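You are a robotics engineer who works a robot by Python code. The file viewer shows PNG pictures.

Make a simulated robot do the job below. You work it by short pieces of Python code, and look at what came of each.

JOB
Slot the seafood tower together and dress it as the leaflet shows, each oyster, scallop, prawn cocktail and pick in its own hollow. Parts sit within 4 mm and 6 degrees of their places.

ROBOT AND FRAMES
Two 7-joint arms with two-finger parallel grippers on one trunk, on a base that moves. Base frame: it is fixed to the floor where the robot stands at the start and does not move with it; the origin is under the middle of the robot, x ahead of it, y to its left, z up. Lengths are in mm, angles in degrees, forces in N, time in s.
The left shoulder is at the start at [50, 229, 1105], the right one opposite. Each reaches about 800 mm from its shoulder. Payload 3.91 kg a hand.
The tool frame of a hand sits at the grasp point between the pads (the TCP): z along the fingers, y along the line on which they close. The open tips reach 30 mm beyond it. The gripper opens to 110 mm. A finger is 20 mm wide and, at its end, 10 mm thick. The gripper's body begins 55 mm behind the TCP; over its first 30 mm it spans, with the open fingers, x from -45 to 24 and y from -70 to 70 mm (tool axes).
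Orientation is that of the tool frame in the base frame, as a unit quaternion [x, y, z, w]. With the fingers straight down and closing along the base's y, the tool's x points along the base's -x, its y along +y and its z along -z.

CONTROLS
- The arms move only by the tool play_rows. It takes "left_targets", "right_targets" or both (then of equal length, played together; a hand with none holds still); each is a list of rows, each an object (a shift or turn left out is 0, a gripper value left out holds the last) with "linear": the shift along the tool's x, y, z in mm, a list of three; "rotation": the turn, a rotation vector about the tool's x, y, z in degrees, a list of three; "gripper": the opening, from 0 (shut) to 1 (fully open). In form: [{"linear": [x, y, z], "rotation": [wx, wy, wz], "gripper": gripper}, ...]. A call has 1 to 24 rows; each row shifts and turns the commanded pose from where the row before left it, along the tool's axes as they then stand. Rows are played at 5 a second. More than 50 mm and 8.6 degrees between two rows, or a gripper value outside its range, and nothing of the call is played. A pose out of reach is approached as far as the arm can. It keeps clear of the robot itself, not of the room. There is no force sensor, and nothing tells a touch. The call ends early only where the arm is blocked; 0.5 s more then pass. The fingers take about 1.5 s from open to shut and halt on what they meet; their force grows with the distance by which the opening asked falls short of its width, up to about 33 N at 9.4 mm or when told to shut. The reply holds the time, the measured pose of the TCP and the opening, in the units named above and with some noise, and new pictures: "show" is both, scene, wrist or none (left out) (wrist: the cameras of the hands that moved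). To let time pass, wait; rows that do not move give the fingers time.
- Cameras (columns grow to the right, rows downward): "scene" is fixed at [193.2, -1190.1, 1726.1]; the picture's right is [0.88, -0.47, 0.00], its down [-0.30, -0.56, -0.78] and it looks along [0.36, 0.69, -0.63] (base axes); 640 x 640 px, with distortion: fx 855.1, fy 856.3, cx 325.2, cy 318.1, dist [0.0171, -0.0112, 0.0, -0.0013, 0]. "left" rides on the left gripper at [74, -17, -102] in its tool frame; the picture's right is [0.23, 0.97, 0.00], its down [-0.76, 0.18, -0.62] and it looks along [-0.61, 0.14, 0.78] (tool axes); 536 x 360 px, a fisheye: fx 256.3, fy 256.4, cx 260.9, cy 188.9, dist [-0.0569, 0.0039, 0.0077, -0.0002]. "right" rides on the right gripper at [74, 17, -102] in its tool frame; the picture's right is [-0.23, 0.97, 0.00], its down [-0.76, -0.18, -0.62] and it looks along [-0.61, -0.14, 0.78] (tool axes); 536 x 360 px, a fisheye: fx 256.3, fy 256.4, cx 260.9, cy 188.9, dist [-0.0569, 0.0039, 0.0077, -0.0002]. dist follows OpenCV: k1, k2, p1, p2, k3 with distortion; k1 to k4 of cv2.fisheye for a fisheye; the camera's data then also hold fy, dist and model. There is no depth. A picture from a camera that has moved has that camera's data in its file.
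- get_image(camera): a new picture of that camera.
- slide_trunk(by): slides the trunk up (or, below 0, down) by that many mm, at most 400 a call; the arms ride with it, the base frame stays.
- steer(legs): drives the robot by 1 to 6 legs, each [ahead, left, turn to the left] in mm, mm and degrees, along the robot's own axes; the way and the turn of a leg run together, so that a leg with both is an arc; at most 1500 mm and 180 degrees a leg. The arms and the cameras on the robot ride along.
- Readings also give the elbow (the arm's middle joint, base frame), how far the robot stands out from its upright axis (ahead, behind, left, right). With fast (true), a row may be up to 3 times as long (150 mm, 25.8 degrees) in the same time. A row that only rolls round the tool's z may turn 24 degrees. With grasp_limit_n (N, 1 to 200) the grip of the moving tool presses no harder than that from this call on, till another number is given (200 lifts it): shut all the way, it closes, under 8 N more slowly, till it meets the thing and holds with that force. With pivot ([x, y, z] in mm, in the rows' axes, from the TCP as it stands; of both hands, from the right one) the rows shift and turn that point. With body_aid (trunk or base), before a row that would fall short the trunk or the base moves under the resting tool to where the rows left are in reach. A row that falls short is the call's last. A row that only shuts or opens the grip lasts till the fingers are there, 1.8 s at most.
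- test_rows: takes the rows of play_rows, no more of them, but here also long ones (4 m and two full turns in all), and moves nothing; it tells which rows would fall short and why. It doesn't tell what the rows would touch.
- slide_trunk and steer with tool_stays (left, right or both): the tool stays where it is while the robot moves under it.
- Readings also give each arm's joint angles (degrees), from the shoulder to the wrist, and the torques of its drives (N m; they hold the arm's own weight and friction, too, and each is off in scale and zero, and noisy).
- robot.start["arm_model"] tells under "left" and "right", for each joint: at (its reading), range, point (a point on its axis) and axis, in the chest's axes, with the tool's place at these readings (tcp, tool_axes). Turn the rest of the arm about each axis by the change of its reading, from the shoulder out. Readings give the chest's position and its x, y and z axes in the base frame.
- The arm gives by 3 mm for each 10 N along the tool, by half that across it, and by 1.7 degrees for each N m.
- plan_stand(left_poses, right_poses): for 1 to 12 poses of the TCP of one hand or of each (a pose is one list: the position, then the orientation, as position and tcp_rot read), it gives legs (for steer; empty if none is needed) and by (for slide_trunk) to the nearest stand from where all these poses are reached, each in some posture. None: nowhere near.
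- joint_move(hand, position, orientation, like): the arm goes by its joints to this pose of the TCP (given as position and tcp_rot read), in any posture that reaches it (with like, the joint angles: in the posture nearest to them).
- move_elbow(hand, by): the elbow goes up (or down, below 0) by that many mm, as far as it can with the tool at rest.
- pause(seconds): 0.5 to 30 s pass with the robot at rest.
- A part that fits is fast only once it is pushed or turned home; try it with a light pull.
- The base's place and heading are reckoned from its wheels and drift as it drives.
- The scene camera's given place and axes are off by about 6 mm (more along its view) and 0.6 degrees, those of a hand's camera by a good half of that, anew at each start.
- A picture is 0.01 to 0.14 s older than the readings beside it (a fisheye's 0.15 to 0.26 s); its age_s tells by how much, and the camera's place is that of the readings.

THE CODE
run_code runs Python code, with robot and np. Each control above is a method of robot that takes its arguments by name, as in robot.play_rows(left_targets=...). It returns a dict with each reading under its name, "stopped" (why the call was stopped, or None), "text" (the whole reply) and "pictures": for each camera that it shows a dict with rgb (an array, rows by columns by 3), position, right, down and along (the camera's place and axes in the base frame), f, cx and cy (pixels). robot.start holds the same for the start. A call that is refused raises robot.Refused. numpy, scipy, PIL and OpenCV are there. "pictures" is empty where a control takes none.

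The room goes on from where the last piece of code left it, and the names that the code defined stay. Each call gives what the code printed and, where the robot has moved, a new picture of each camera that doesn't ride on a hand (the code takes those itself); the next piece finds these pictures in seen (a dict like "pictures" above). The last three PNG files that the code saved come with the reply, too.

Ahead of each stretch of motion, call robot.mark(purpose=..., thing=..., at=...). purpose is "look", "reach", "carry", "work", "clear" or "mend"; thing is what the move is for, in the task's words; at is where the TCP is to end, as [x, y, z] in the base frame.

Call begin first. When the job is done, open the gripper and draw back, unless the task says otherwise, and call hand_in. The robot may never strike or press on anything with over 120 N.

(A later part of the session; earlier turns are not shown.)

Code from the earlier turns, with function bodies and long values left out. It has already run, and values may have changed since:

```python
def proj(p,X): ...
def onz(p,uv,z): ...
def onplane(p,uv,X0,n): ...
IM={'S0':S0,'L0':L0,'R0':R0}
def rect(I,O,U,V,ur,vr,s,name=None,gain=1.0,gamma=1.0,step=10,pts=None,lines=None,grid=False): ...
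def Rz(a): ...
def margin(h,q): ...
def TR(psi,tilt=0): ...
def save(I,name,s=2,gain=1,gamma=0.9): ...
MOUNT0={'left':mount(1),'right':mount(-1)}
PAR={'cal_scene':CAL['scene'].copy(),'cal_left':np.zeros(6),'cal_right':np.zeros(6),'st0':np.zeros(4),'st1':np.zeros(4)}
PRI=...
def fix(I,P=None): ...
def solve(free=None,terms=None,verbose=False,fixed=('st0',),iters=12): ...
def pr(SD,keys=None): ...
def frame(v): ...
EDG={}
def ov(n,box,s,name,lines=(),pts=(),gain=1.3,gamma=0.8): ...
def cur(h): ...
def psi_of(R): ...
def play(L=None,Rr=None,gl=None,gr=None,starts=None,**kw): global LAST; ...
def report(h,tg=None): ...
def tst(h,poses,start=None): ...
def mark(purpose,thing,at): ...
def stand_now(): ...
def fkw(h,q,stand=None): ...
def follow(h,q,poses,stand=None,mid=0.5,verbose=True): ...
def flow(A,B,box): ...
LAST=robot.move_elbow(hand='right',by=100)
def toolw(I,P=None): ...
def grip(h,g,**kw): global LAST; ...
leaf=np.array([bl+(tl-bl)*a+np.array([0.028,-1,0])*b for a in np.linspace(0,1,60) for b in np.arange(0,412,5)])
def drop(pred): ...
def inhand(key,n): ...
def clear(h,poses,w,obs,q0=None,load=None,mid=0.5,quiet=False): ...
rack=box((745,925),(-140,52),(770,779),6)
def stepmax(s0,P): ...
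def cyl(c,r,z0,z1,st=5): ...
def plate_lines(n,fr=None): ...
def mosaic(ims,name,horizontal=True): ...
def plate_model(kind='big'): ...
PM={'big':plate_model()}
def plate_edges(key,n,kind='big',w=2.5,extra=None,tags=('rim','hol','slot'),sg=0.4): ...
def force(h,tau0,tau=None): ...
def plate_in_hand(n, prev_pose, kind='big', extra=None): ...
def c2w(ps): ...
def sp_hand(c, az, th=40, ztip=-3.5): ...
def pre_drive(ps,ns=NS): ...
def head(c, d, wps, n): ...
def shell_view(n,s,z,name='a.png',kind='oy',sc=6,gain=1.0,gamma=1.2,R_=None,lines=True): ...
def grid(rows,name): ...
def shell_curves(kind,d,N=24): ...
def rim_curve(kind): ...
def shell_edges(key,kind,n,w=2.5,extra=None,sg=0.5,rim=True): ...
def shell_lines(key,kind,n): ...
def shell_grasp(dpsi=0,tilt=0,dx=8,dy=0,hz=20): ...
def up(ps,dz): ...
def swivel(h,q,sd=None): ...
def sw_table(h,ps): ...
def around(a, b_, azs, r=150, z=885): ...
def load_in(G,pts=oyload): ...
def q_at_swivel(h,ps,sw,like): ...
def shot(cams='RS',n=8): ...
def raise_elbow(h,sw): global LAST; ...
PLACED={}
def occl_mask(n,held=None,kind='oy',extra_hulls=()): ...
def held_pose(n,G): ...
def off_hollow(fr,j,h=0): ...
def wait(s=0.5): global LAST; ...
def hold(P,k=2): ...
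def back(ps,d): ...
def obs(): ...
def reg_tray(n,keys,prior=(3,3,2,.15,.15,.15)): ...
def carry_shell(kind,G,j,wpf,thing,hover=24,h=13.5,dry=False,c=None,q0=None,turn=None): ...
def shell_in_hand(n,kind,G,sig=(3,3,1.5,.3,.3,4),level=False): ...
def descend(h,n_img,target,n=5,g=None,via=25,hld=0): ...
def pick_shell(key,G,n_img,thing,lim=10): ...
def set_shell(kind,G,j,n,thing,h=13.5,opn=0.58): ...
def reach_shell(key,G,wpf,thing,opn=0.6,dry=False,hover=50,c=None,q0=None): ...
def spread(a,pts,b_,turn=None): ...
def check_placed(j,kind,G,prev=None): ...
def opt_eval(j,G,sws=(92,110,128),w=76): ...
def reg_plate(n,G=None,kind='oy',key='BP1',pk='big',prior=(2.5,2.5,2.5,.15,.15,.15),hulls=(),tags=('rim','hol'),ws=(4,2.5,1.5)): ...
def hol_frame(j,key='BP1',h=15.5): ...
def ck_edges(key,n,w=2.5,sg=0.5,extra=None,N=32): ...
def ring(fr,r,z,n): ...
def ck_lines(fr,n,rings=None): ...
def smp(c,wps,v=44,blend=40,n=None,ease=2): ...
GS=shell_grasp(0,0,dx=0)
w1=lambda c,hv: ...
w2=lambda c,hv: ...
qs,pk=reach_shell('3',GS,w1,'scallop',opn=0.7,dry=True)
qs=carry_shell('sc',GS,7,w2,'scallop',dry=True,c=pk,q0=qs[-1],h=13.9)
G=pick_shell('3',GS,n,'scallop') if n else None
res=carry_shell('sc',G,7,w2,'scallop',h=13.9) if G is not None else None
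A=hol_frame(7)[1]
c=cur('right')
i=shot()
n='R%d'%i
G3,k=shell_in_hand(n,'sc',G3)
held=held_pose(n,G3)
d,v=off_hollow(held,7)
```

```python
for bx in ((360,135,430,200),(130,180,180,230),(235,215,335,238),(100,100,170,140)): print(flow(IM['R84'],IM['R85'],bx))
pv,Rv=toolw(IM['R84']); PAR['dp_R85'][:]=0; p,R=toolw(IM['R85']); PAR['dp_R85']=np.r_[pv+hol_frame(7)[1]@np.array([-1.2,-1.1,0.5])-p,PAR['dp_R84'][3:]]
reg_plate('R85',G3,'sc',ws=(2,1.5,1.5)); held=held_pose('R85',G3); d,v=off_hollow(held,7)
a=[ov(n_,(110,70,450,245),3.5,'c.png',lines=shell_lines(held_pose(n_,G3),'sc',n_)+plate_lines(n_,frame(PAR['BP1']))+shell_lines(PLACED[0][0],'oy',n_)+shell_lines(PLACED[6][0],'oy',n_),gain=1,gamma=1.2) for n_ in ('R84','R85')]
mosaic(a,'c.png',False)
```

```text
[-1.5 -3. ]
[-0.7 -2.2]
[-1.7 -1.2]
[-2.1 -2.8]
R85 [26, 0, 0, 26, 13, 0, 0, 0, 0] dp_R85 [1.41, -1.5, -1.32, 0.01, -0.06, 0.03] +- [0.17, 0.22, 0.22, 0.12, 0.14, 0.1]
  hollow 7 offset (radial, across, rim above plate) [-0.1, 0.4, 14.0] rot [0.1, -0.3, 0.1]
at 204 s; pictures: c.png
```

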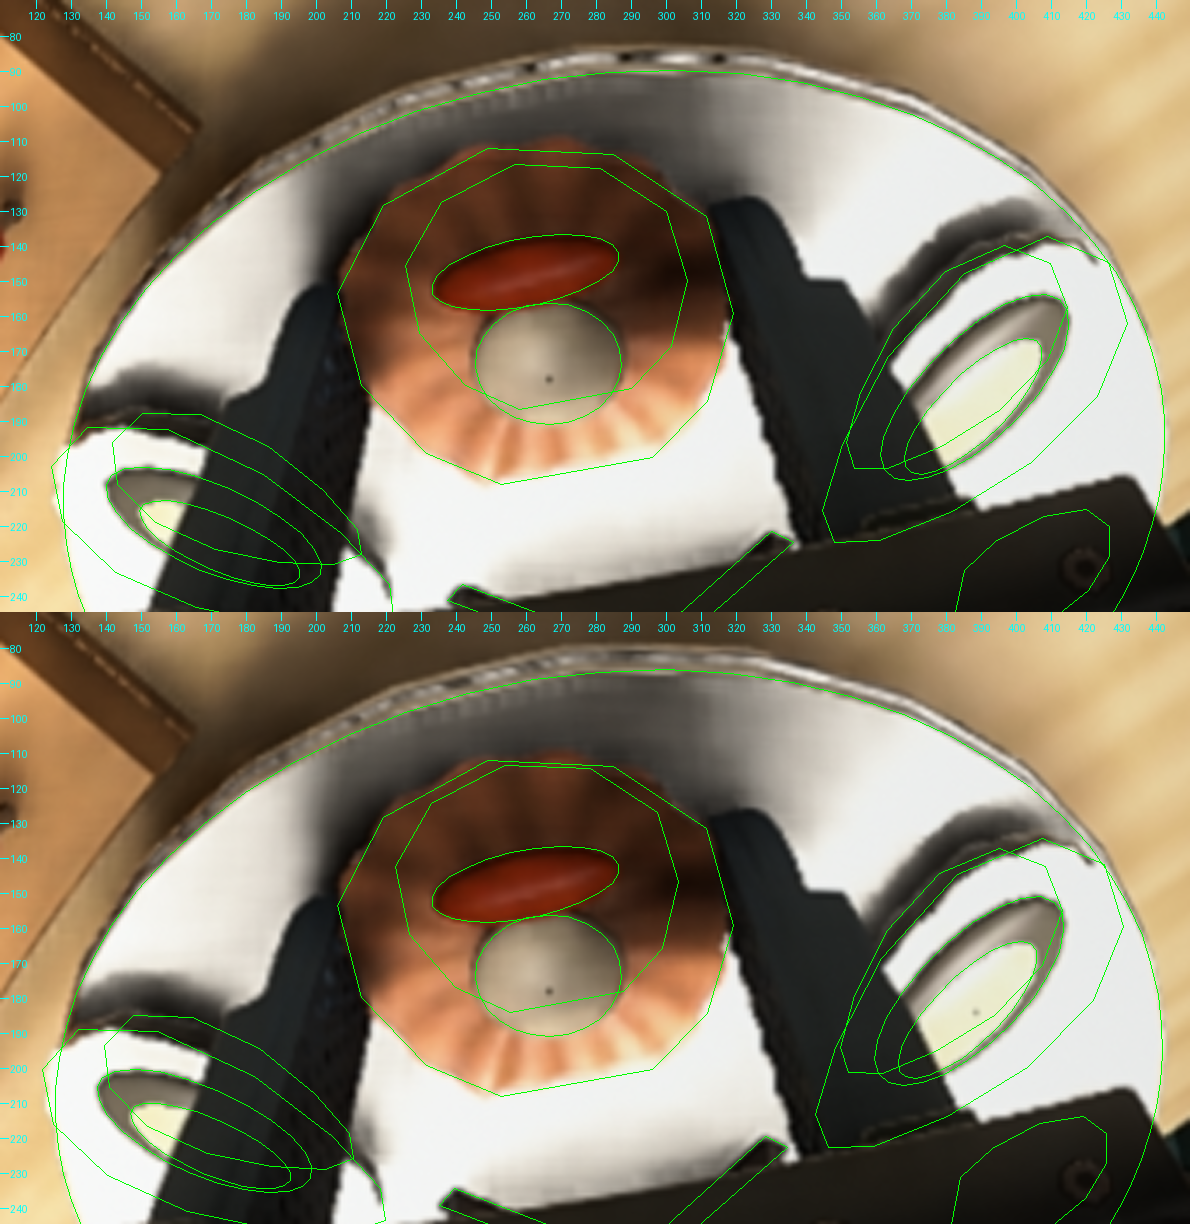

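```python
mark('clear','scallop',cur('right')[0]+[0,0,55]); grip('right',0.66); check_placed(7,'sc',G3)
cL=cur('left'); qL=np.array(LAST['left_joint angles']); sd=stand_now(); print(np.round(sd,1),cL[0],psi_of(cL[1]),qL)
TH=42
pkS=sp_hand((850.4,197.2,770),42.5,TH); hvS=up(pkS,45)
mid1=(np.array([650,270,950.]),TR(110,-10)); mid2=(np.array([780,215,890.]),TR(195,-32))
PLp=smp(cL,[mid1,mid2,up(hvS,15),hvS],v=44,blend=40); print(len(PLp),stepmax(cL,PLp))
O=obs(); O['rack']=rack
qs,_=clear('left',PLp+[pkS],106,O,mid=0); print([round(margin('left',q)) for q in qs],[swivel('left',q) for q in qs][::4])
topS=sp_hand((583.5,-130.5,1044),-31.2,TH); endS=sp_hand((583.2,-130,921.5),-31.2,TH)
spl=cyl((0,0),96,-11,0); ld=(spl+[850.4,197.2,770]-pkS[0])@pkS[1]
P2=smp(pkS,[up(pkS,60),(np.array([770,120,1000.]),TR(25-180,-TH)),(np.array([650,-50,1100.]),TR(-15-180,-TH)),up(topS,20),topS],v=44)
qs2,_=clear('left',P2,94,O,q0=qs[-1],mid=0,load=ld); print(len(P2),[round(margin('left',q)) for q in qs2],[swivel('left',q) for q in qs2][::4])
qs3,_=clear('left',smp(topS,[endS],n=8),106,O,q0=qs2[-1],mid=0); print([round(margin('left',q)) for q in qs3])
```

```text
right t=204.6 at [ 675.3 -183.5  852.1] ypr [149.08, 0.34, -0.17] read-cam [ 1.2 -0.  -1.2] w=72.8
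    q [84.1, 34.4, -93.2, 94.6, -95.7, 83.9, 101.9] tau [10.59, -1.26, 4.2, 0.58, 0.04, 0.04, 0.1] elbow [551.6, -455.0, 1076.1] chest z 1104.7
R86 [21, 19, 23] rms 0.62 shell [674.8, -184.5, 831.6, 0.1, -0.0, -31.2] moved [0.2, -0.3, 0.1, 0.0, 0.1, -0.1]
R86 [22, 0, 0, 19, 5, 0, 0, 0, 0] dp_R86 [1.58, -1.59, -1.24, 0.01, -0.04, -0.0] +- [0.19, 0.24, 0.3, 0.13, 0.14, 0.11]
  hollow 7 offset (radial, across, rim above plate) [0.5, 0.3, 14.3] rot [0.1, -0.2, 0.0]
[ 179.6 -132.5   10.2 1104.6] [559.9 294.4 960. ] [19.4  0.1 -1. ] [  82.3   65.8  -72.2  100.4  -90.4  100.5 -136.6]
27 (np.float64(21.5), np.float64(8.4))
left clearances {} lowest z 766 min joint margin 14 end q [  70.   11.  -81.   42. -149.   64.   78.]
[14, 14, 14, 15, 15, 16, 16, 17, 18, 18, 19, 21, 25, 29, 33, 36, 39, 42, 44, 45, 44, 39, 32, 26, 21, 18, 17, 15] [80, 79, 78, 78, 78, 78, 78]
left clearances {('load', 'rack'): (49, 0), ('load', 'tower'): (17, 15), ('fing', 'tower'): (39, 13)} lowest z 781 min joint margin 16 end q [  89.   16.  -67.  121. -117.   89.   58.]
16 [16, 17, 18, 20, 23, 26, 26, 25, 24, 23, 23, 23, 23, 24, 24, 23] [78, 77, 76, 76]
left clearances {('fing', 'tower'): (33, 7), ('body', 'tower'): (15, 7), ('cam', 'tower'): (36, 7)} lowest z 918 min joint margin 19 end q [  75.   20.  -81.  125. -136.   80.   61.]
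[23, 22, 21, 20, 19, 19, 19, 19]
at 205 s; pictures: scene, c.png
```

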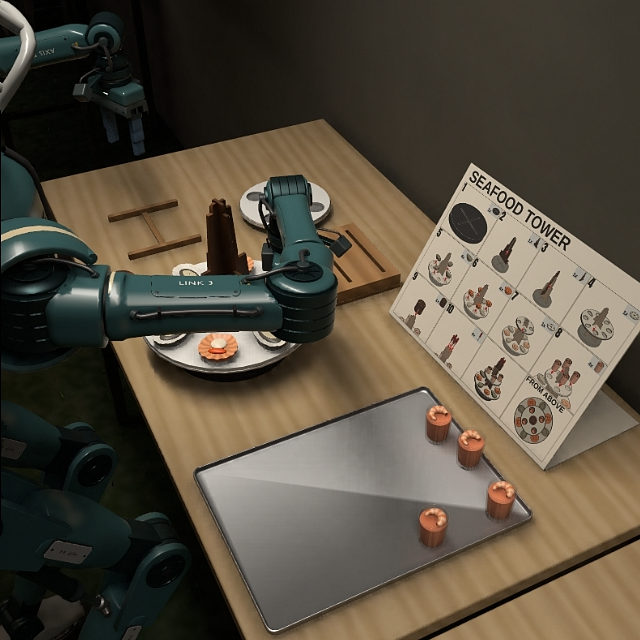

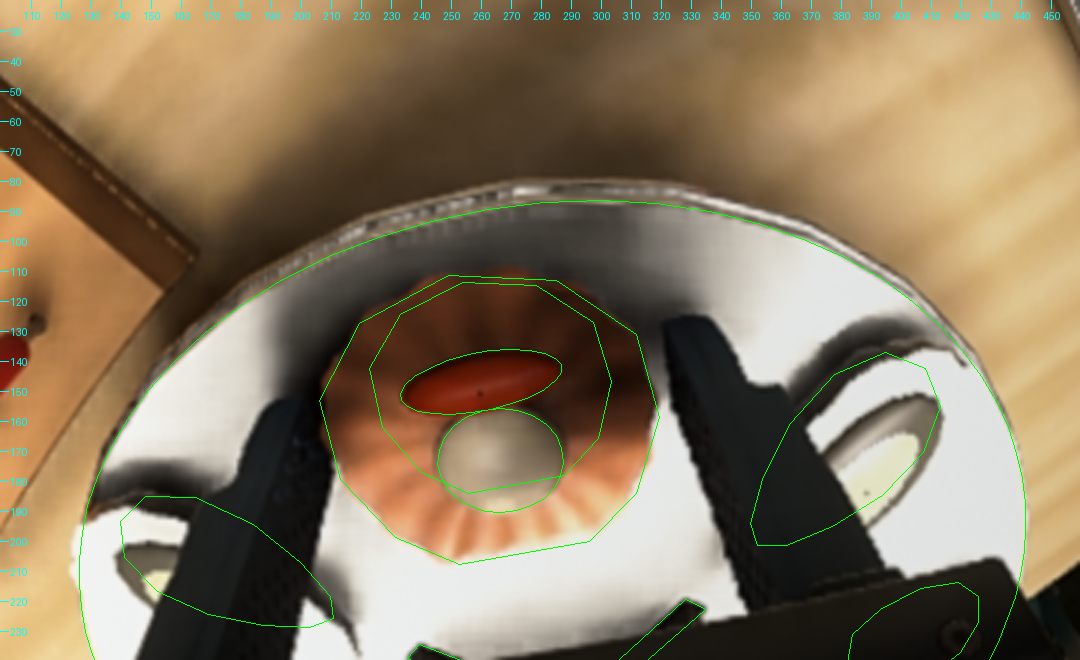

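```python
Fs=fix(IM['S41'])
cen=leaf.mean(0); nrm=np.linalg.svd(leaf-cen,full_matrices=False)[2][2]; nrm*=np.sign(nrm[2]); print(cen,nrm)
PN={k:np.ravel(onplane(Fs,uv,cen,nrm)) for k,uv in (('8',(555,381)),('12',(533,420)),('11',(488,380)),('10',(449,346)),('9',(413,316)))}; print(PN)
def cam_of(h,ps):
    m=MOUNT0[h]; F=dict(fix(IM['R86' if h=='right' else 'L43'])); R=ps[1]@m[1]; F.update(position=ps[0]+ps[1]@m[0],right=R[:,0],down=R[:,1],along=R[:,2],R=R); return F
cR=cur('right'); qR=np.array(LAST['right_joint angles'])
for k in '123':
    for az in (75,90,120,150):
        ps=(np.r_[PAR['ck'+k][:2],885.],TR(az-180,0)); F=cam_of('right',ps); q=follow('right',qR,smp(cR,[up(cR,55),ps]),mid=0,verbose=False)[-1]; P_=fkw('right',q,sd)[2]
        print(k,az,{n_:(proj(F,X)[0].round(0).tolist(),round(np.linalg.norm(X-F['position']))) for n_,X in PN.items() if n_ in('8','12')},'elbow/wrist px',proj(Fs,P_[[3,5]]).round(0).tolist(),'m',round(margin('right',q)))
```

```text
[ 941.7 -407.5  882. ] [-0.9 -0.   0.5]
{'8': array([ 925.5, -553.9,  846.1]), '12': array([ 891.4, -559.4,  785.8]), '11': array([ 886.8, -454.8,  782.9]), '10': array([ 882. , -354.8,  779.4]), '9': array([ 876.2, -254.7,  774.1])}
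1 75 {'8': ([470.0, 136.0], 228), '12': ([409.0, 122.0], 259)} elbow/wrist px [[286.0, 365.0], [456.0, 263.0]] m 29
1 90 {'8': ([452.0, 180.0], 242), '12': ([396.0, 154.0], 269)} elbow/wrist px [[286.0, 365.0], [456.0, 263.0]] m 29
1 120 {'8': ([394.0, 244.0], 267), '12': ([351.0, 202.0], 286)} elbow/wrist px [[286.0, 365.0], [456.0, 263.0]] m 29
1 150 {'8': ([319.0, 278.0], 281), '12': ([291.0, 225.0], 296)} elbow/wrist px [[274.0, 387.0], [497.0, 306.0]] m 2
2 75 {'8': ([454.0, 66.0], 192), '12': ([383.0, 65.0], 227)} elbow/wrist px [[285.0, 366.0], [493.0, 287.0]] m 29
2 90 {'8': ([456.0, 115.0], 205), '12': ([387.0, 96.0], 237)} elbow/wrist px [[285.0, 366.0], [493.0, 287.0]] m 29
2 120 {'8': ([425.0, 195.0], 232), '12': ([371.0, 151.0], 255)} elbow/wrist px [[285.0, 366.0], [493.0, 287.0]] m 29
2 150 {'8': ([366.0, 247.0], 252), '12': ([332.0, 190.0], 269)} elbow/wrist px [[287.0, 377.0], [525.0, 314.0]] m 2
3 75 {'8': ([428.0, -74.0], 193), '12': ([355.0, -43.0], 224)} elbow/wrist px [[280.0, 375.0], [532.0, 336.0]] m 29
3 90 {'8': ([471.0, -11.0], 205), '12': ([393.0, -9.0], 232)} elbow/wrist px [[280.0, 375.0], [532.0, 336.0]] m 29
3 120 {'8': ([490.0, 110.0], 235), '12': ([427.0, 74.0], 253)} elbow/wrist px [[280.0, 375.0], [532.0, 336.0]] m 29
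3 150 {'8': ([451.0, 203.0], 265), '12': ([412.0, 150.0], 277)} elbow/wrist px [[302.0, 318.0], [563.0, 349.0]] m 2
at 205 s; pictures: none, as the robot has not moved
```

```python
wtR=(np.r_[PAR['ck2'][:2],885.],TR(-90,0)); cR=cur('right'); cL=cur('left')
l=up(cR,55); PRp=smp(cR,[l]+spread(l,[(725,-340,905)],wtR),v=44); N=max(len(PRp),len(PLp))
PLp=smp(cL,[mid1,mid2,up(hvS,15),hvS],v=44,blend=40); N=len(PLp)
PRp=PRp+[PRp[-1]]*(N-len(PRp)); clear('right',PRp,72,O,mid=0)
print(tst('left',PLp,cL)); print(tst('right',PRp,cR))
mark('reach','small plate',pkS[0])
r=play(L=hold(PLp),Rr=hold(PRp),gl=[None]*3+[0.97]*(N-1),gr=[None]*5+[0.53]*(N-3),starts={'left':cL,'right':cR})
i=shot('LRS',12); print(i)
save(IM['L%d'%i],'a.png',s=2.4); ov('R%d'%i,(330,30,530,190),7,'b.png',gain=1.1,gamma=1.1); ov('S%d'%i,(125,190,335,390),5,'c.png',gain=1,gamma=1)
```

```text
right clearances {('fing', 'tower'): (52, 0), ('fing', 'big'): (19, 0), ('fing', 'p6'): (14, 0), ('fing', 'p0'): (13, 0), ('fing', 'p7'): (6, 0), ('body', 'tower'): (30, 0), ('fore', 'tower'): (55, 0), ('fing', 'cks'): (54, 16)} lowest z 836 min joint margin 26 end q [ 87.  61. -91.  60. -89.  86. -82.]
every row is in reach
every row is in reach
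left t=211.4 at [842.1 188.6 840. ] ypr [-137.44, 41.81, 0.17] read-cam [-0.9 -1.2 -0.2] w=107.2 err [ 1.  -0.1 -0.5] [-0.22, 0.05, -0.06]
    q [73.8, 13.5, -81.6, 48.1, -145.7, 69.2, 77.1] tau [18.72, 0.41, 4.94, 0.55, -0.79, -0.06, -0.06] elbow [467.7, 209.5, 1025.7] chest z 1107.9
right t=211.4 at [ 775.9 -556.8  881.2] ypr [-90.15, 0.15, -0.12] read-cam [1.3 1.6 0.9] w=58.0 err [-2.3 -2.8 -3.8] [0.15, 0.12, -0.15]
    q [85.6, 61.2, -89.6, 58.8, -89.9, 86.0, -82.0] tau [9.78, -1.05, 3.62, 0.19, 0.09, 0.03, 0.1] elbow [472.7, -572.2, 1095.6] chest z 1107.9
87
at 211 s; pictures: scene, a.png, b.png, c.png
```

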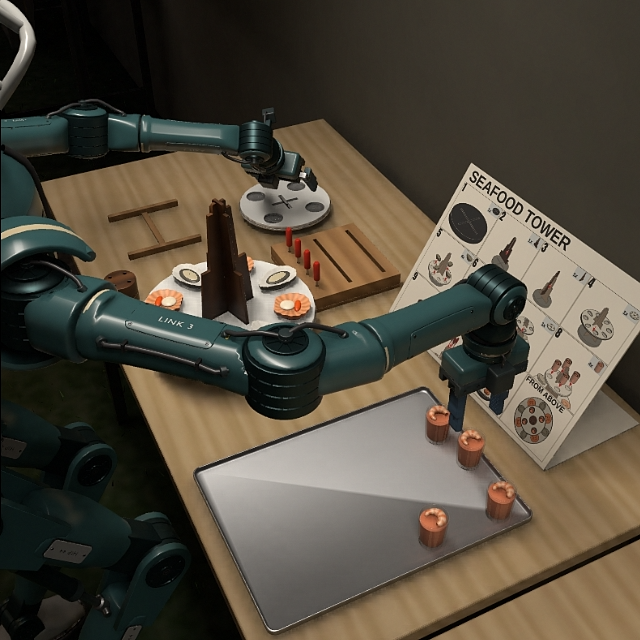

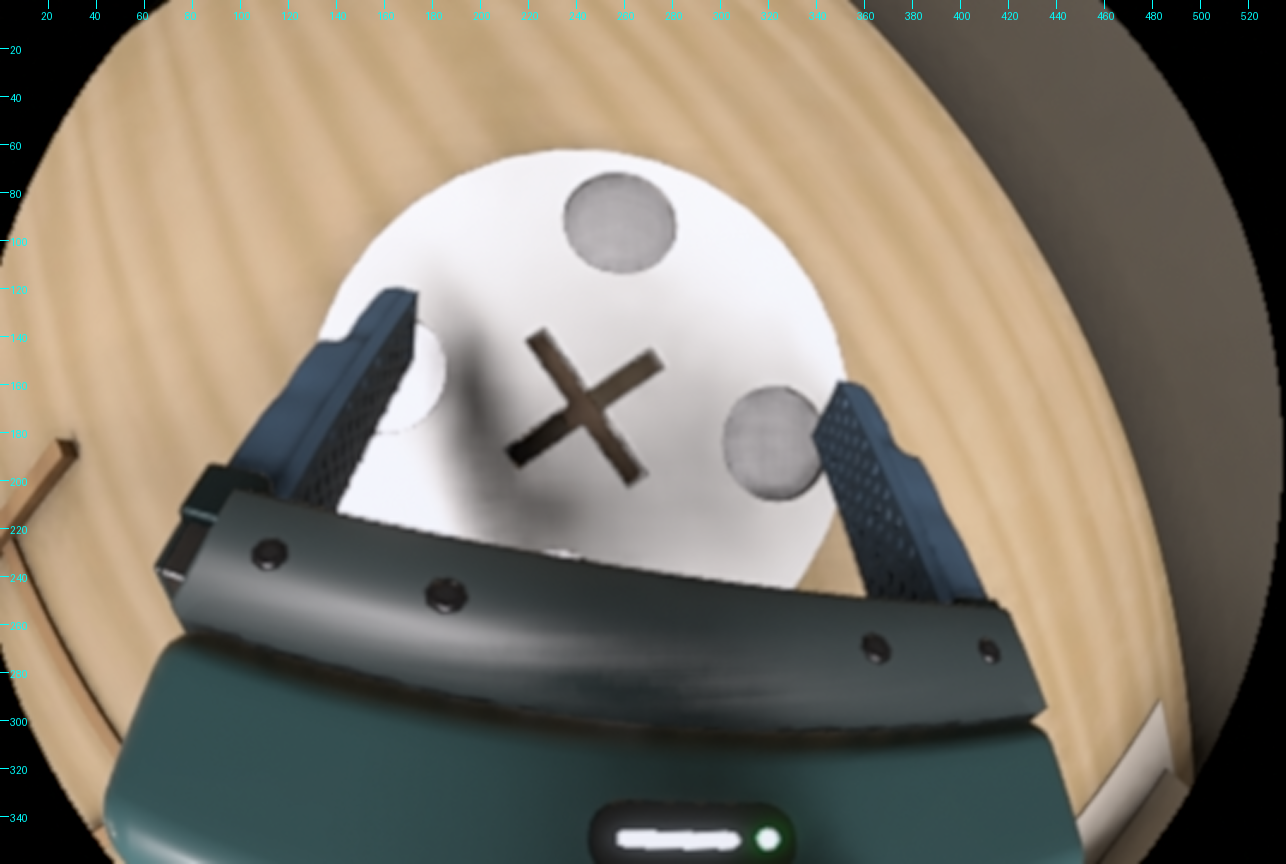

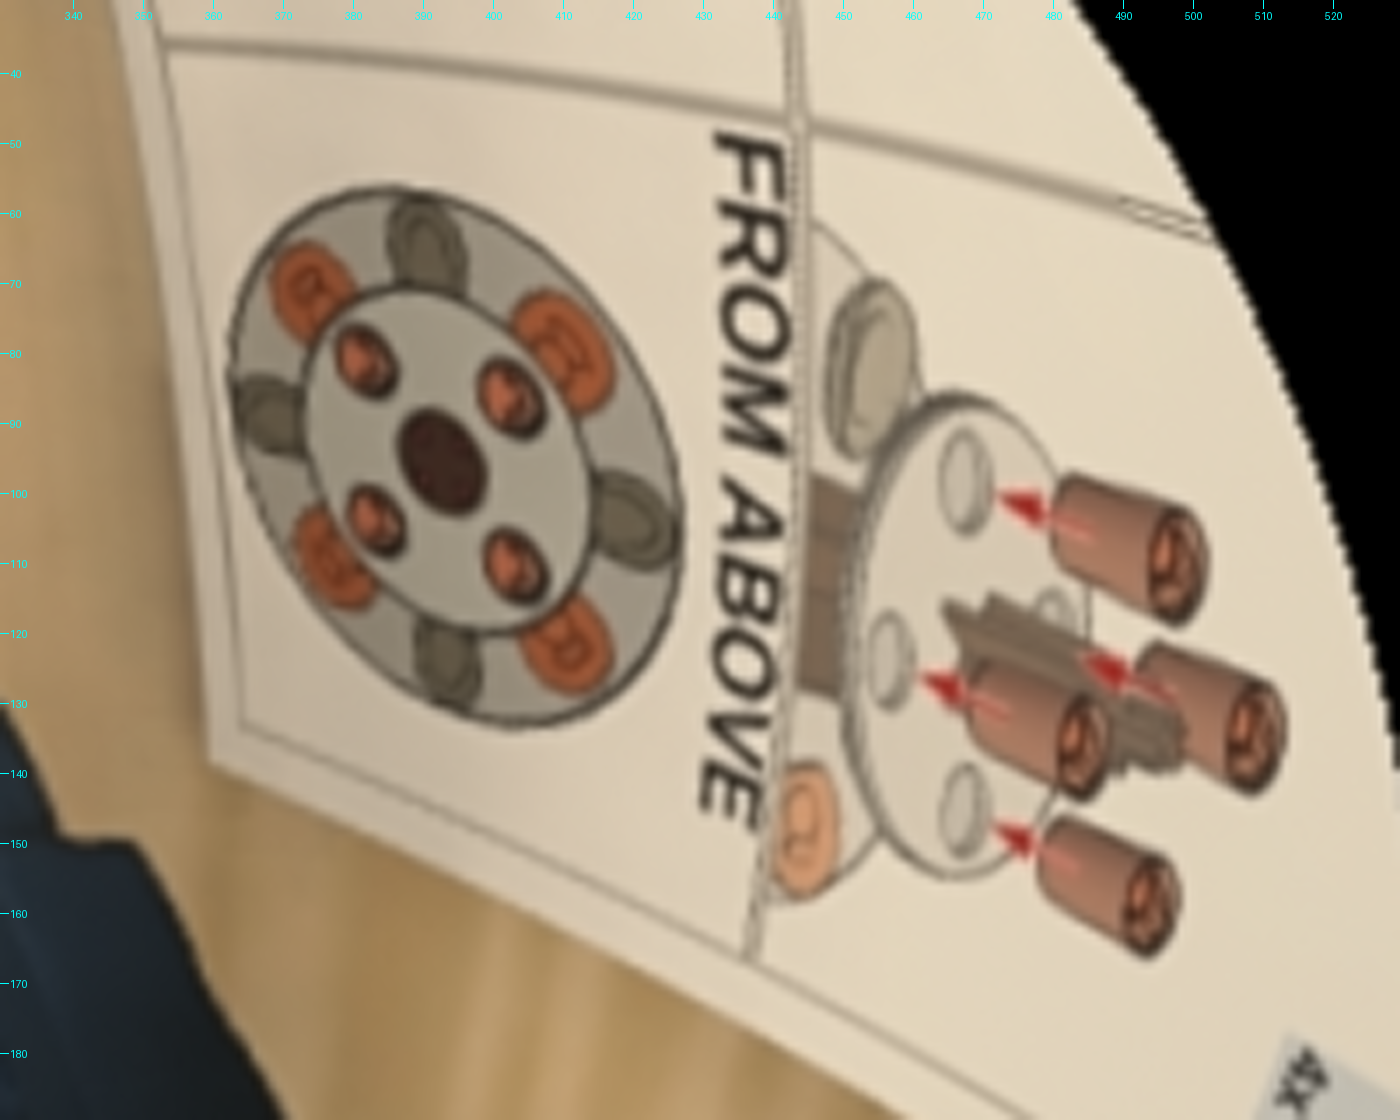

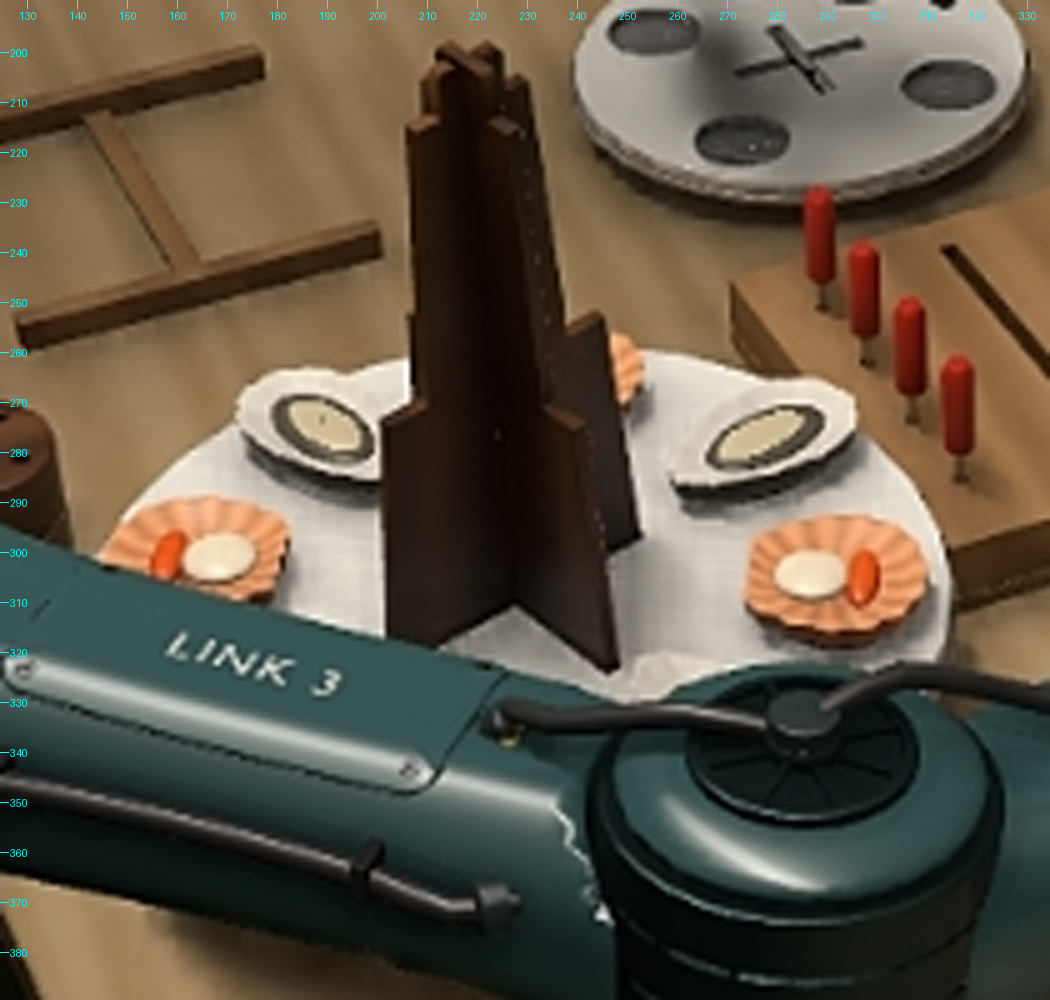

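```python
SH_R,SH_r=66.3,19.5; PM['small']=plate_model('small')
PAR['SP0']=np.array([850.4,197.2,769.8,0,0,-2.5]); PRI['SP0']=(PAR['SP0'].copy(),np.array([1,1,.3,.05,.05,.5]))
def small_lines(n,fr):
    p,R=fr; F=fix(IM[n]); an=np.radians(np.arange(0,361,6)); c=np.stack([np.cos(an),np.sin(an),0*an],1); out=[proj(F,p+(c*SP_R)@R.T)]
    for a in range(45,360,90): out.append(proj(F,p+([SH_R,0,0]+c*SH_r)@(R@Rz(a)).T))
    for a in (0,90):
        q=np.array([[-29,-3.5,0],[0,-3.5,0],[29,-3.5,0],[29,3.5,0],[0,3.5,0],[-29,3.5,0],[-29,-3.5,0]]); out.append(proj(F,p+q@(R@Rz(a)).T))
    return out
SP_R=94.5
n='L87'; PRI['dp_'+n]=(np.zeros(6),np.array([3,3,3,.15,.15,.15]))
for rep in range(3):
    c_=plate_edges('SP0',n,'small',w=(4,2.5,1.5)[rep]); c2=plate_edges('SP0','S41','small',w=1.5,tags=('rim','hol')); SD=solve(free=['dp_'+n,'SP0'],verbose=rep==2)
print(c_,c2); pr(SD)
p,R=frame(PAR['SP0'])
for t in ('rim','hol','slot'):
    X=(np.asarray(onz(fix(IM[n]),EDG[('SP0'+t,n)],p[2])).reshape(-1,3)-p)@R
    if t=='rim': print('rim r',np.hypot(X[:,0],X[:,1]).mean().round(2),np.hypot(X[:,0],X[:,1]).std().round(2))
    if t=='hol':
        for a in range(45,360,90):
            Y=X@Rz(a); Y=Y[np.hypot(Y[:,0]-66,Y[:,1])<25]
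            if len(Y)>4:
                s_=np.linalg.lstsq(np.c_[2*Y[:,:2],np.ones(len(Y))],(Y[:,:2]**2).sum(1),rcond=None)[0]; print(a,len(Y),s_[:2].round(2),np.sqrt(s_[2]+s_[:2]@s_[:2]).round(2))
    if t=='slot': print('slot half',np.abs(X[:,:2]).min(1).mean().round(2))
drop(lambda l:l[0]=='edge' and l[1].startswith('SP0'))
ov(n,(120,50,380,250),5,'a.png',lines=small_lines(n,(p,R)),gain=1,gamma=1.4)
U=np.cross([0,0,1],nrm); U/=np.linalg.norm(U); V=np.cross(nrm,U)
rect(IM['R87'],PN['12'],U,V,(-45,45),(-45,45),10,'b.png',gain=1.25,gamma=1.0)
```

```text
big ('edge', 'SP0hol', 'L87') 2.4
[np.int64(27), np.int64(26), np.int64(32)] [np.int64(64), np.int64(64)]
dp_L87 [2.92, -3.44, -0.18, 0.02, 0.14, -0.01] +- [0.28, 0.44, 0.37, 0.12, 0.12, 0.12]
SP0 [850.37, 197.18, 769.73, 0.01, -0.02, -2.45] +- [0.22, 0.4, 0.26, 0.04, 0.05, 0.13]
rim r 94.35 0.13
45 16 [66.3  0.2] 19.89
315 10 [66.1  0.5] 19.93
slot half 3.87
at 211 s; pictures: a.png, b.png
```

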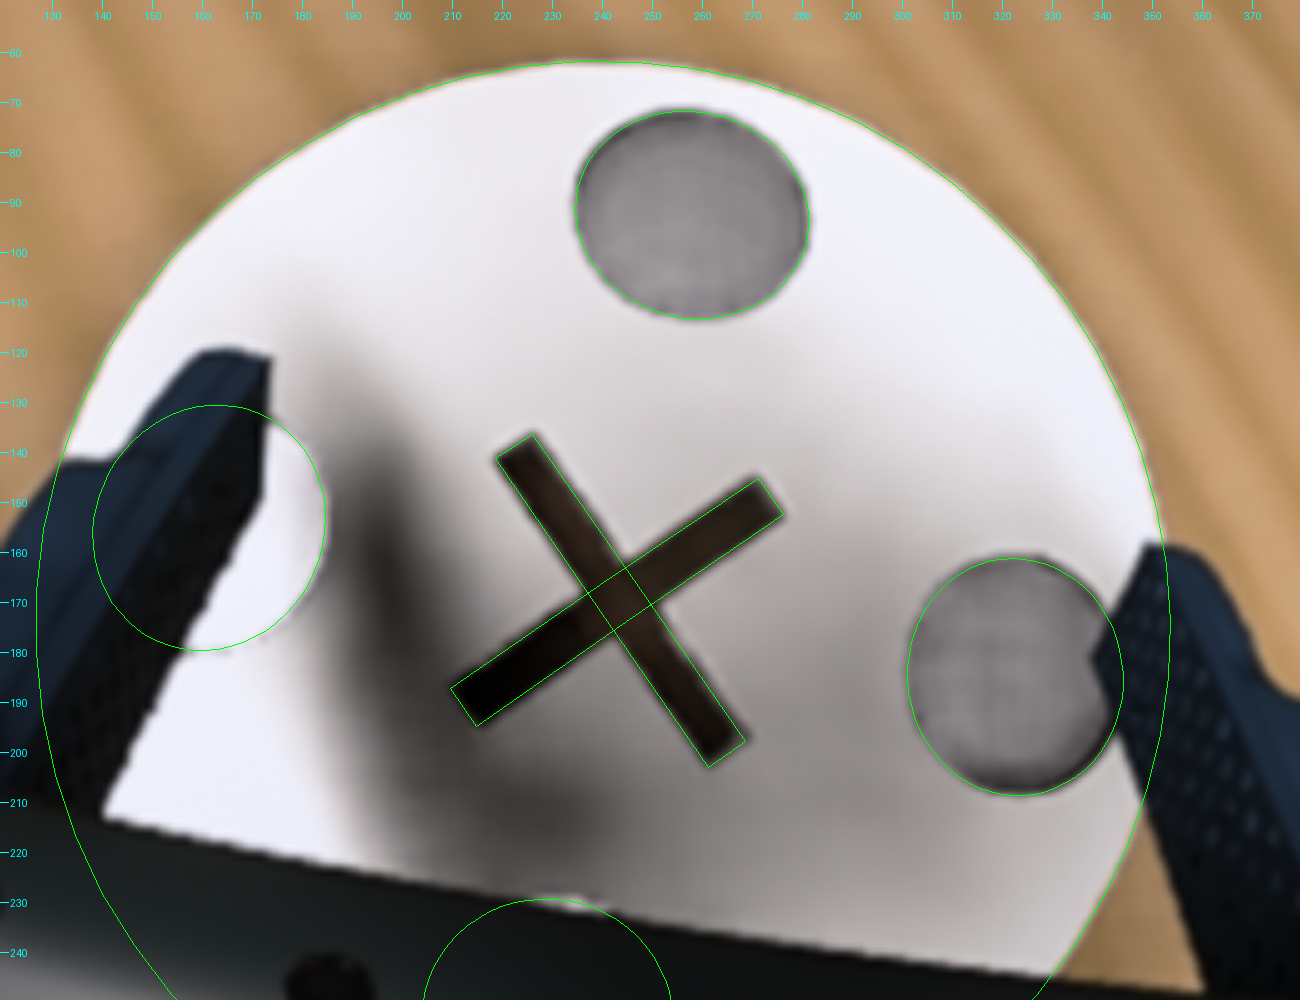

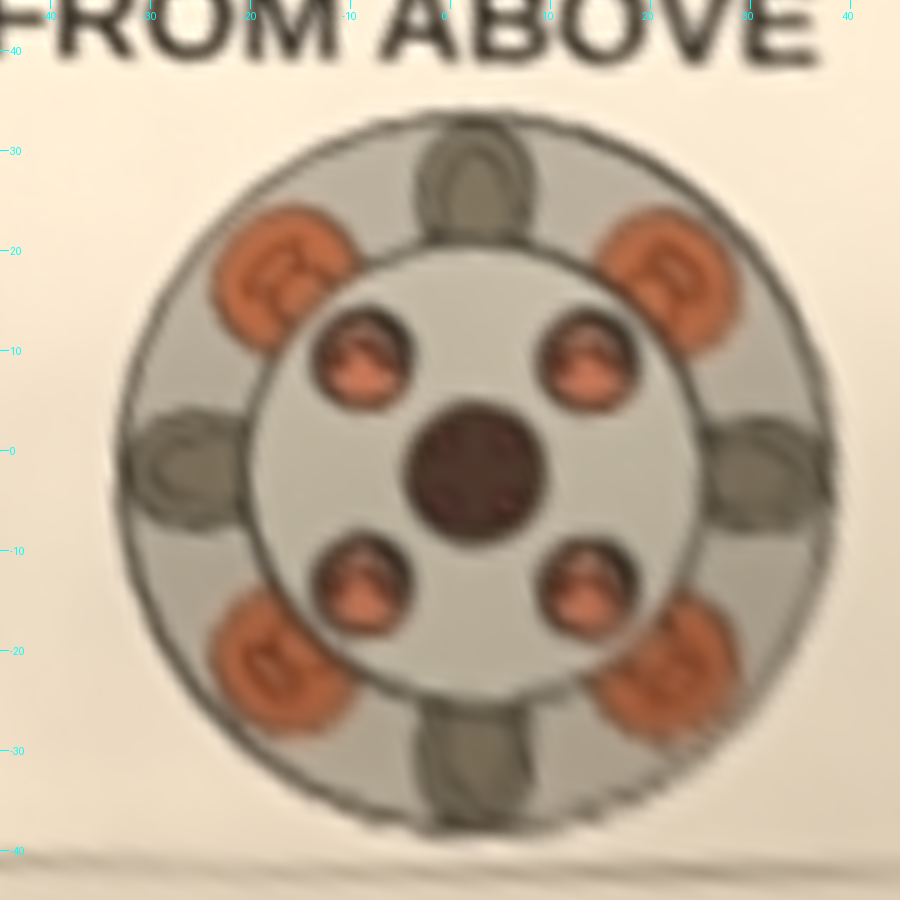

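```python
SH_R,SH_r=66.2,19.85; PM['small']=plate_model('small')
pkS=sp_hand(PAR['SP0'][:3],42.55,TH,ztip=-3.8)
tauL=np.array(LAST['left_joint torques'])
mark('reach','small plate',pkS[0])
r=descend('left','L87',pkS,n=5,via=18,hld=2)
i=shot('LS',10); n='L%d'%i
def reg_small(n,key='SP0',prev=None,ws=(4,2.5,1.5),extra=None):
    PRI['dp_'+n]=(np.zeros(6),np.array([4,4,4,.15,.15,.15]))
    if prev: PAR['dp_'+n]=PAR['dp_'+prev].copy()
    for rep in range(3):
        c_=plate_edges(key,n,'small',w=ws[rep],extra=extra); SD=solve(free=['dp_'+n],verbose=rep==2)
    drop(lambda l:l[0]=='edge' and l[2]==n); print([int(x) for x in c_],end=' '); pr(SD)
def corners(n,fr):
    p,R=toolw(IM[n]); w=IM[n]['width']; A=fr[1]@Rz(45)
    print('tip corners (forward, sideways, depth)',[(A.T@(p+R@np.array([-9.55,s_*w/2,30])-fr[0])).round(1).tolist() for s_ in(-1,1)])
reg_small(n,prev='L87'); corners(n,frame(PAR['SP0'])); print(force('left',tauL).round(1))
ov(n,(90,50,420,250),4,'a.png',lines=small_lines(n,frame(PAR['SP0'])),gain=1,gamma=1.2)
ov('S%d'%i,(230,160,340,240),10,'b.png',gain=1.1,gamma=0.9)
```

```text
left t=212.9 at [837.9 193.4 796.1] ypr [-137.7, 42.26, -0.12] read-cam [-0.3 -1.4  0.1] w=107.2 err [-0.9  0.3 -0.5] [0.15, 0.13, -0.25]
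    q [71.7, 12.4, -86.3, 44.5, -145.4, 63.8, 80.2] tau [16.56, 0.54, 4.39, -0.25, -0.56, 0.14, -0.1] elbow [469.6, 204.9, 1008.4] chest z 1104.5
  big ('edge', 'SP0slot', 'L88') 2.2
[32, 28, 28] dp_L88 [2.96, -4.31, 0.2, 0.12, 0.09, -0.09] +- [0.1, 0.1, 0.18, 0.1, 0.09, 0.07]
tip corners (forward, sideways, depth) [[-0.3, 53.8, -3.4], [-1.0, -53.4, -3.8]]
[ 2.7  0.5 -4.   0.2  0.3  0.3]
at 213 s; pictures: scene, a.png, b.png
```

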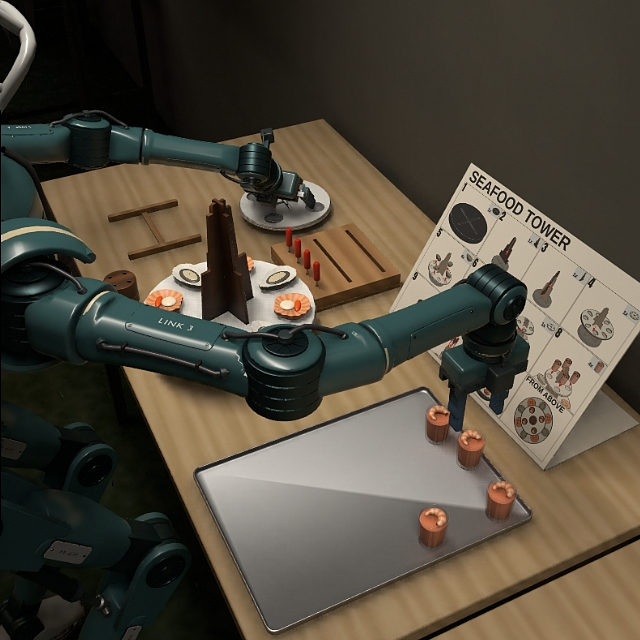

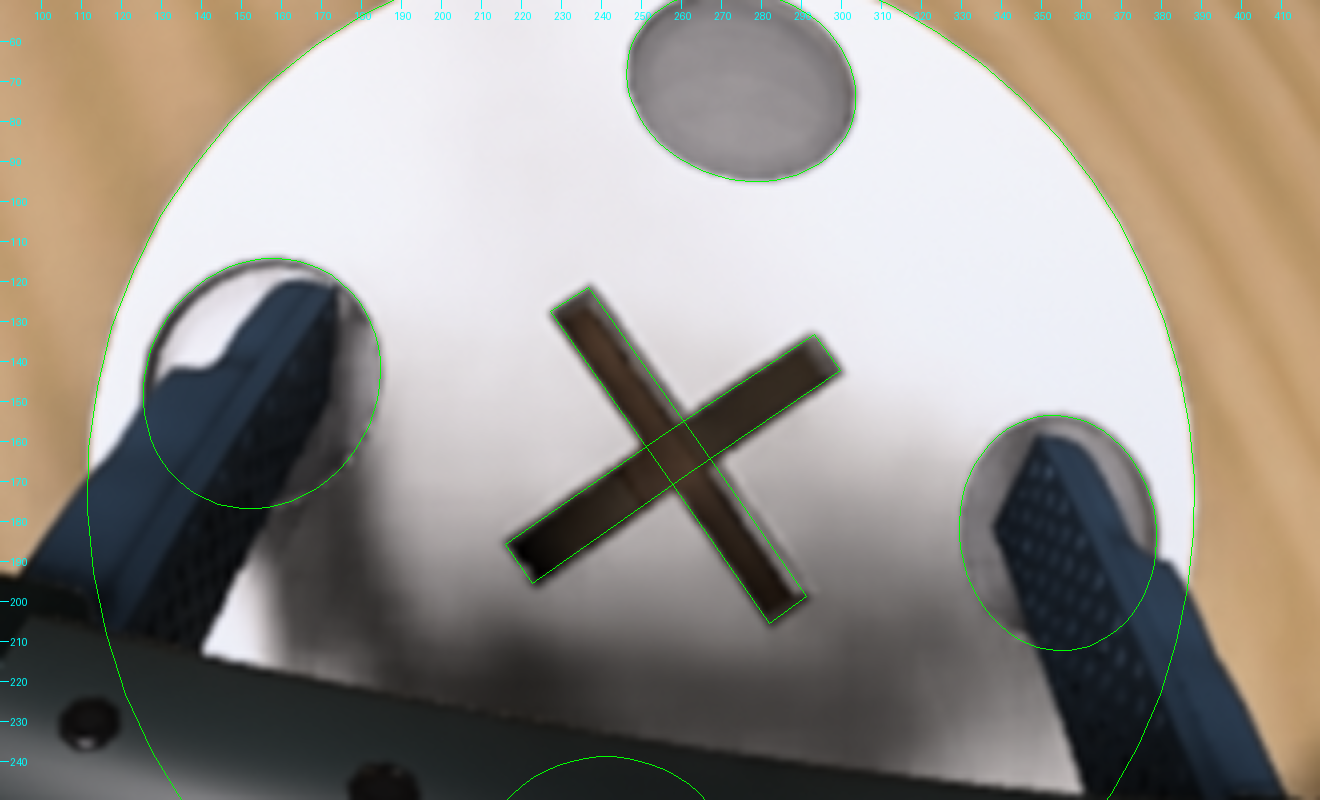

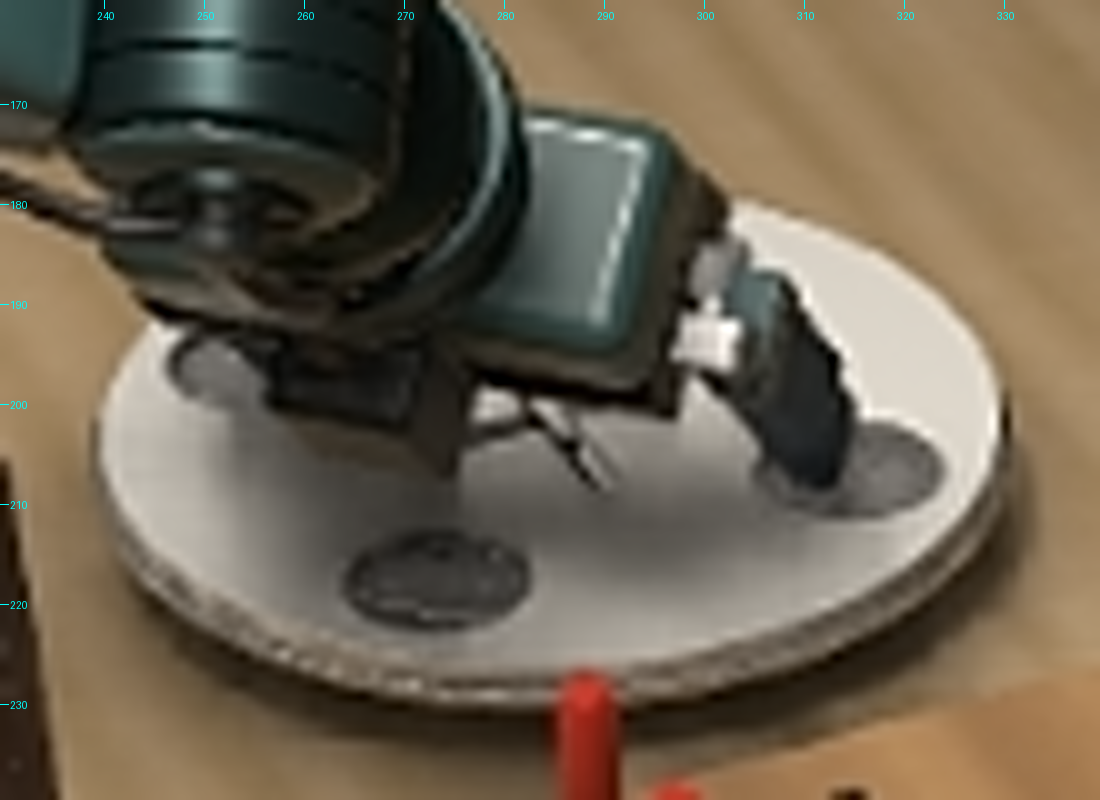

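```python
c=cur('left'); r=play(L=[up(c,-0.5)],starts={'left':c})
grip('left',0.72); wait(0.5); report('left')
i=shot('L',10); n2='L%d'%i
PAR['SP1']=PAR['SP0'].copy(); reg_small(n2,prev=n); corners(n2,frame(PAR['SP0']))
print([flow(IM[n],IM[n2],b).round(2) for b in ((235,50,315,100),(210,115,305,210))])
ov(n2,(90,50,420,250),4,'a.png',lines=small_lines(n2,frame(PAR['SP0'])),gain=1,gamma=1.2)
```

```text
left t=213.2 at [837.9 193.4 796.1] ypr [-137.7, 42.25, -0.11] read-cam [-0.3 -1.4  0.1] w=107.2 err [-0.  -0.   0.5] [-0.01, 0.01, 0.0]
    q [71.6, 12.4, -86.3, 44.4, -145.4, 63.8, 80.2] tau [16.62, 1.29, 3.92, -0.12, -0.6, 0.22, -0.04] elbow [469.6, 204.9, 1008.4] chest z 1104.5
left t=214.0 at [836.4 192.6 797.9] ypr [-137.67, 42.31, -0.05] read-cam [ 0.5  0.3 -1.8] w=92.6
    q [71.6, 12.7, -86.3, 44.8, -145.5, 63.9, 80.3] tau [16.53, 1.06, 4.0, -0.01, -0.54, 0.15, -0.06] elbow [467.6, 205.6, 1010.3] chest z 1104.5
left t=214.5 at [836.3 192.6 797.9] ypr [-137.67, 42.31, -0.05] read-cam [ 0.6  0.3 -1.8] w=92.6
    q [71.6, 12.7, -86.3, 44.8, -145.5, 63.9, 80.3] tau [16.57, 1.06, 3.89, 0.14, -0.5, 0.16, -0.04] elbow [467.6, 205.6, 1010.3] chest z 1104.5
  big ('edge', 'SP0slot', 'L89') 2.2
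[34, 24, 28] dp_L89 [4.9, -3.55, -2.02, 0.14, 0.05, -0.06] +- [0.1, 0.1, 0.17, 0.1, 0.09, 0.08]
tip corners (forward, sideways, depth) [[-0.1, 46.2, -3.8], [-0.6, -46.4, -4.1]]
[array([-0.4,  0. ], dtype=float32), array([-0.6,  0.2], dtype=float32)]
at 215 s; pictures: scene, a.png
```

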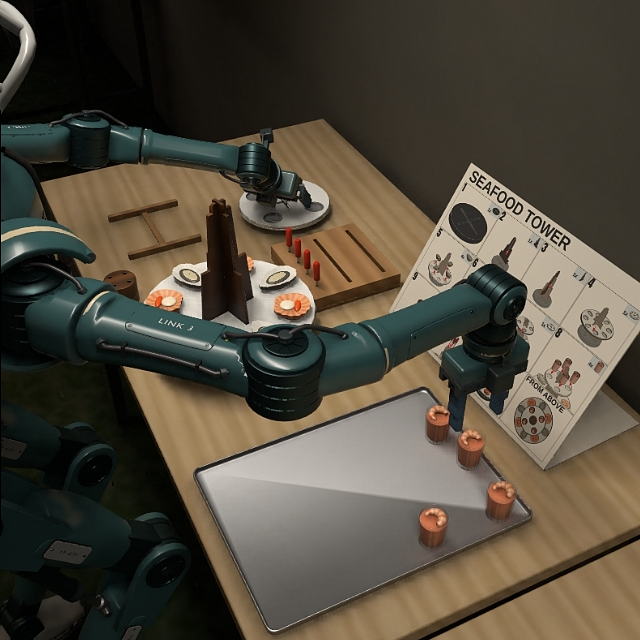

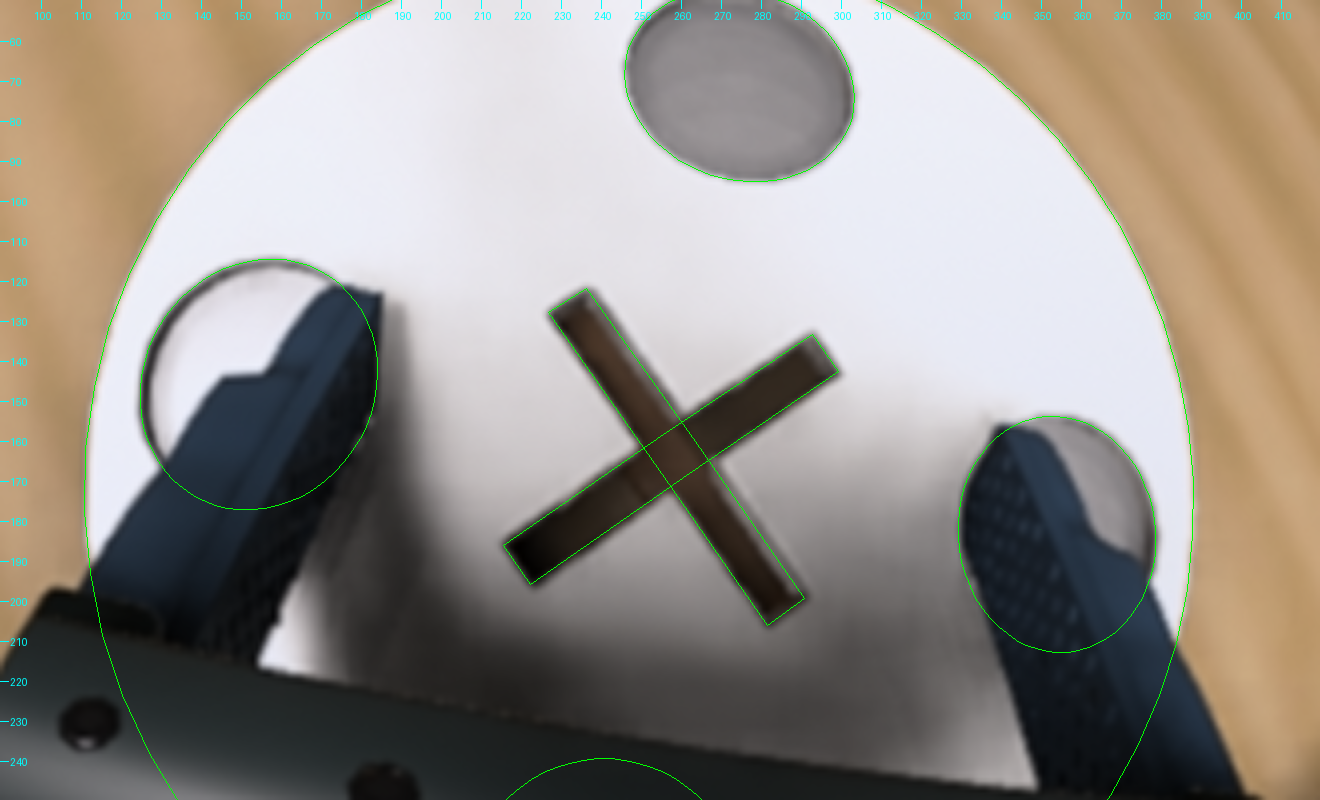

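```python
HS=inhand('SP0',n2); c=cur('left'); tauL=np.array(LAST['left_joint torques'])
mark('carry','small plate',topS[0])
r=play(L=hold([up(c,2),up(c,6),up(c,11),up(c,14)],3),starts={'left':c})
i=shot('LS',10); n='L%d'%i; HS2=plate_in_hand(n,HS,'small'); corners(n,frame(PAR['PL'+n])); print(force('left',tauL).round(1))
ov(n,(90,50,420,250),4,'a.png',lines=small_lines(n,frame(PAR['PL'+n])),gain=1,gamma=1.2)
ov('S%d'%i,(230,160,340,240),10,'b.png',gain=1.1,gamma=0.9)
```

```text
left t=216.0 at [837.4 194.3 811.3] ypr [-137.62, 42.24, -0.08] read-cam [ 0.4 -1.9 -1.2] w=92.6 err [ 1.   1.7 -0.6] [-0.04, 0.07, 0.07]
    q [72.8, 13.7, -85.8, 46.9, -144.7, 65.6, 79.8] tau [21.58, -0.22, 5.52, 0.65, -1.35, -0.16, 0.0] elbow [469.2, 212.2, 1014.6] chest z 1105.2
L90 plate [846.51, 202.37, 785.15, -0.26, -0.02, -2.28] slip (world axes) [0.0, 0.03, 0.06] [-0.09, -0.01, 0.04]
tip corners (forward, sideways, depth) [[-0.1, 46.2, -3.8], [-0.6, -46.4, -4.2]]
[ 2.6 -1.5  7.1  0.2  0.2  0.3]
at 216 s; pictures: scene, a.png, b.png
```

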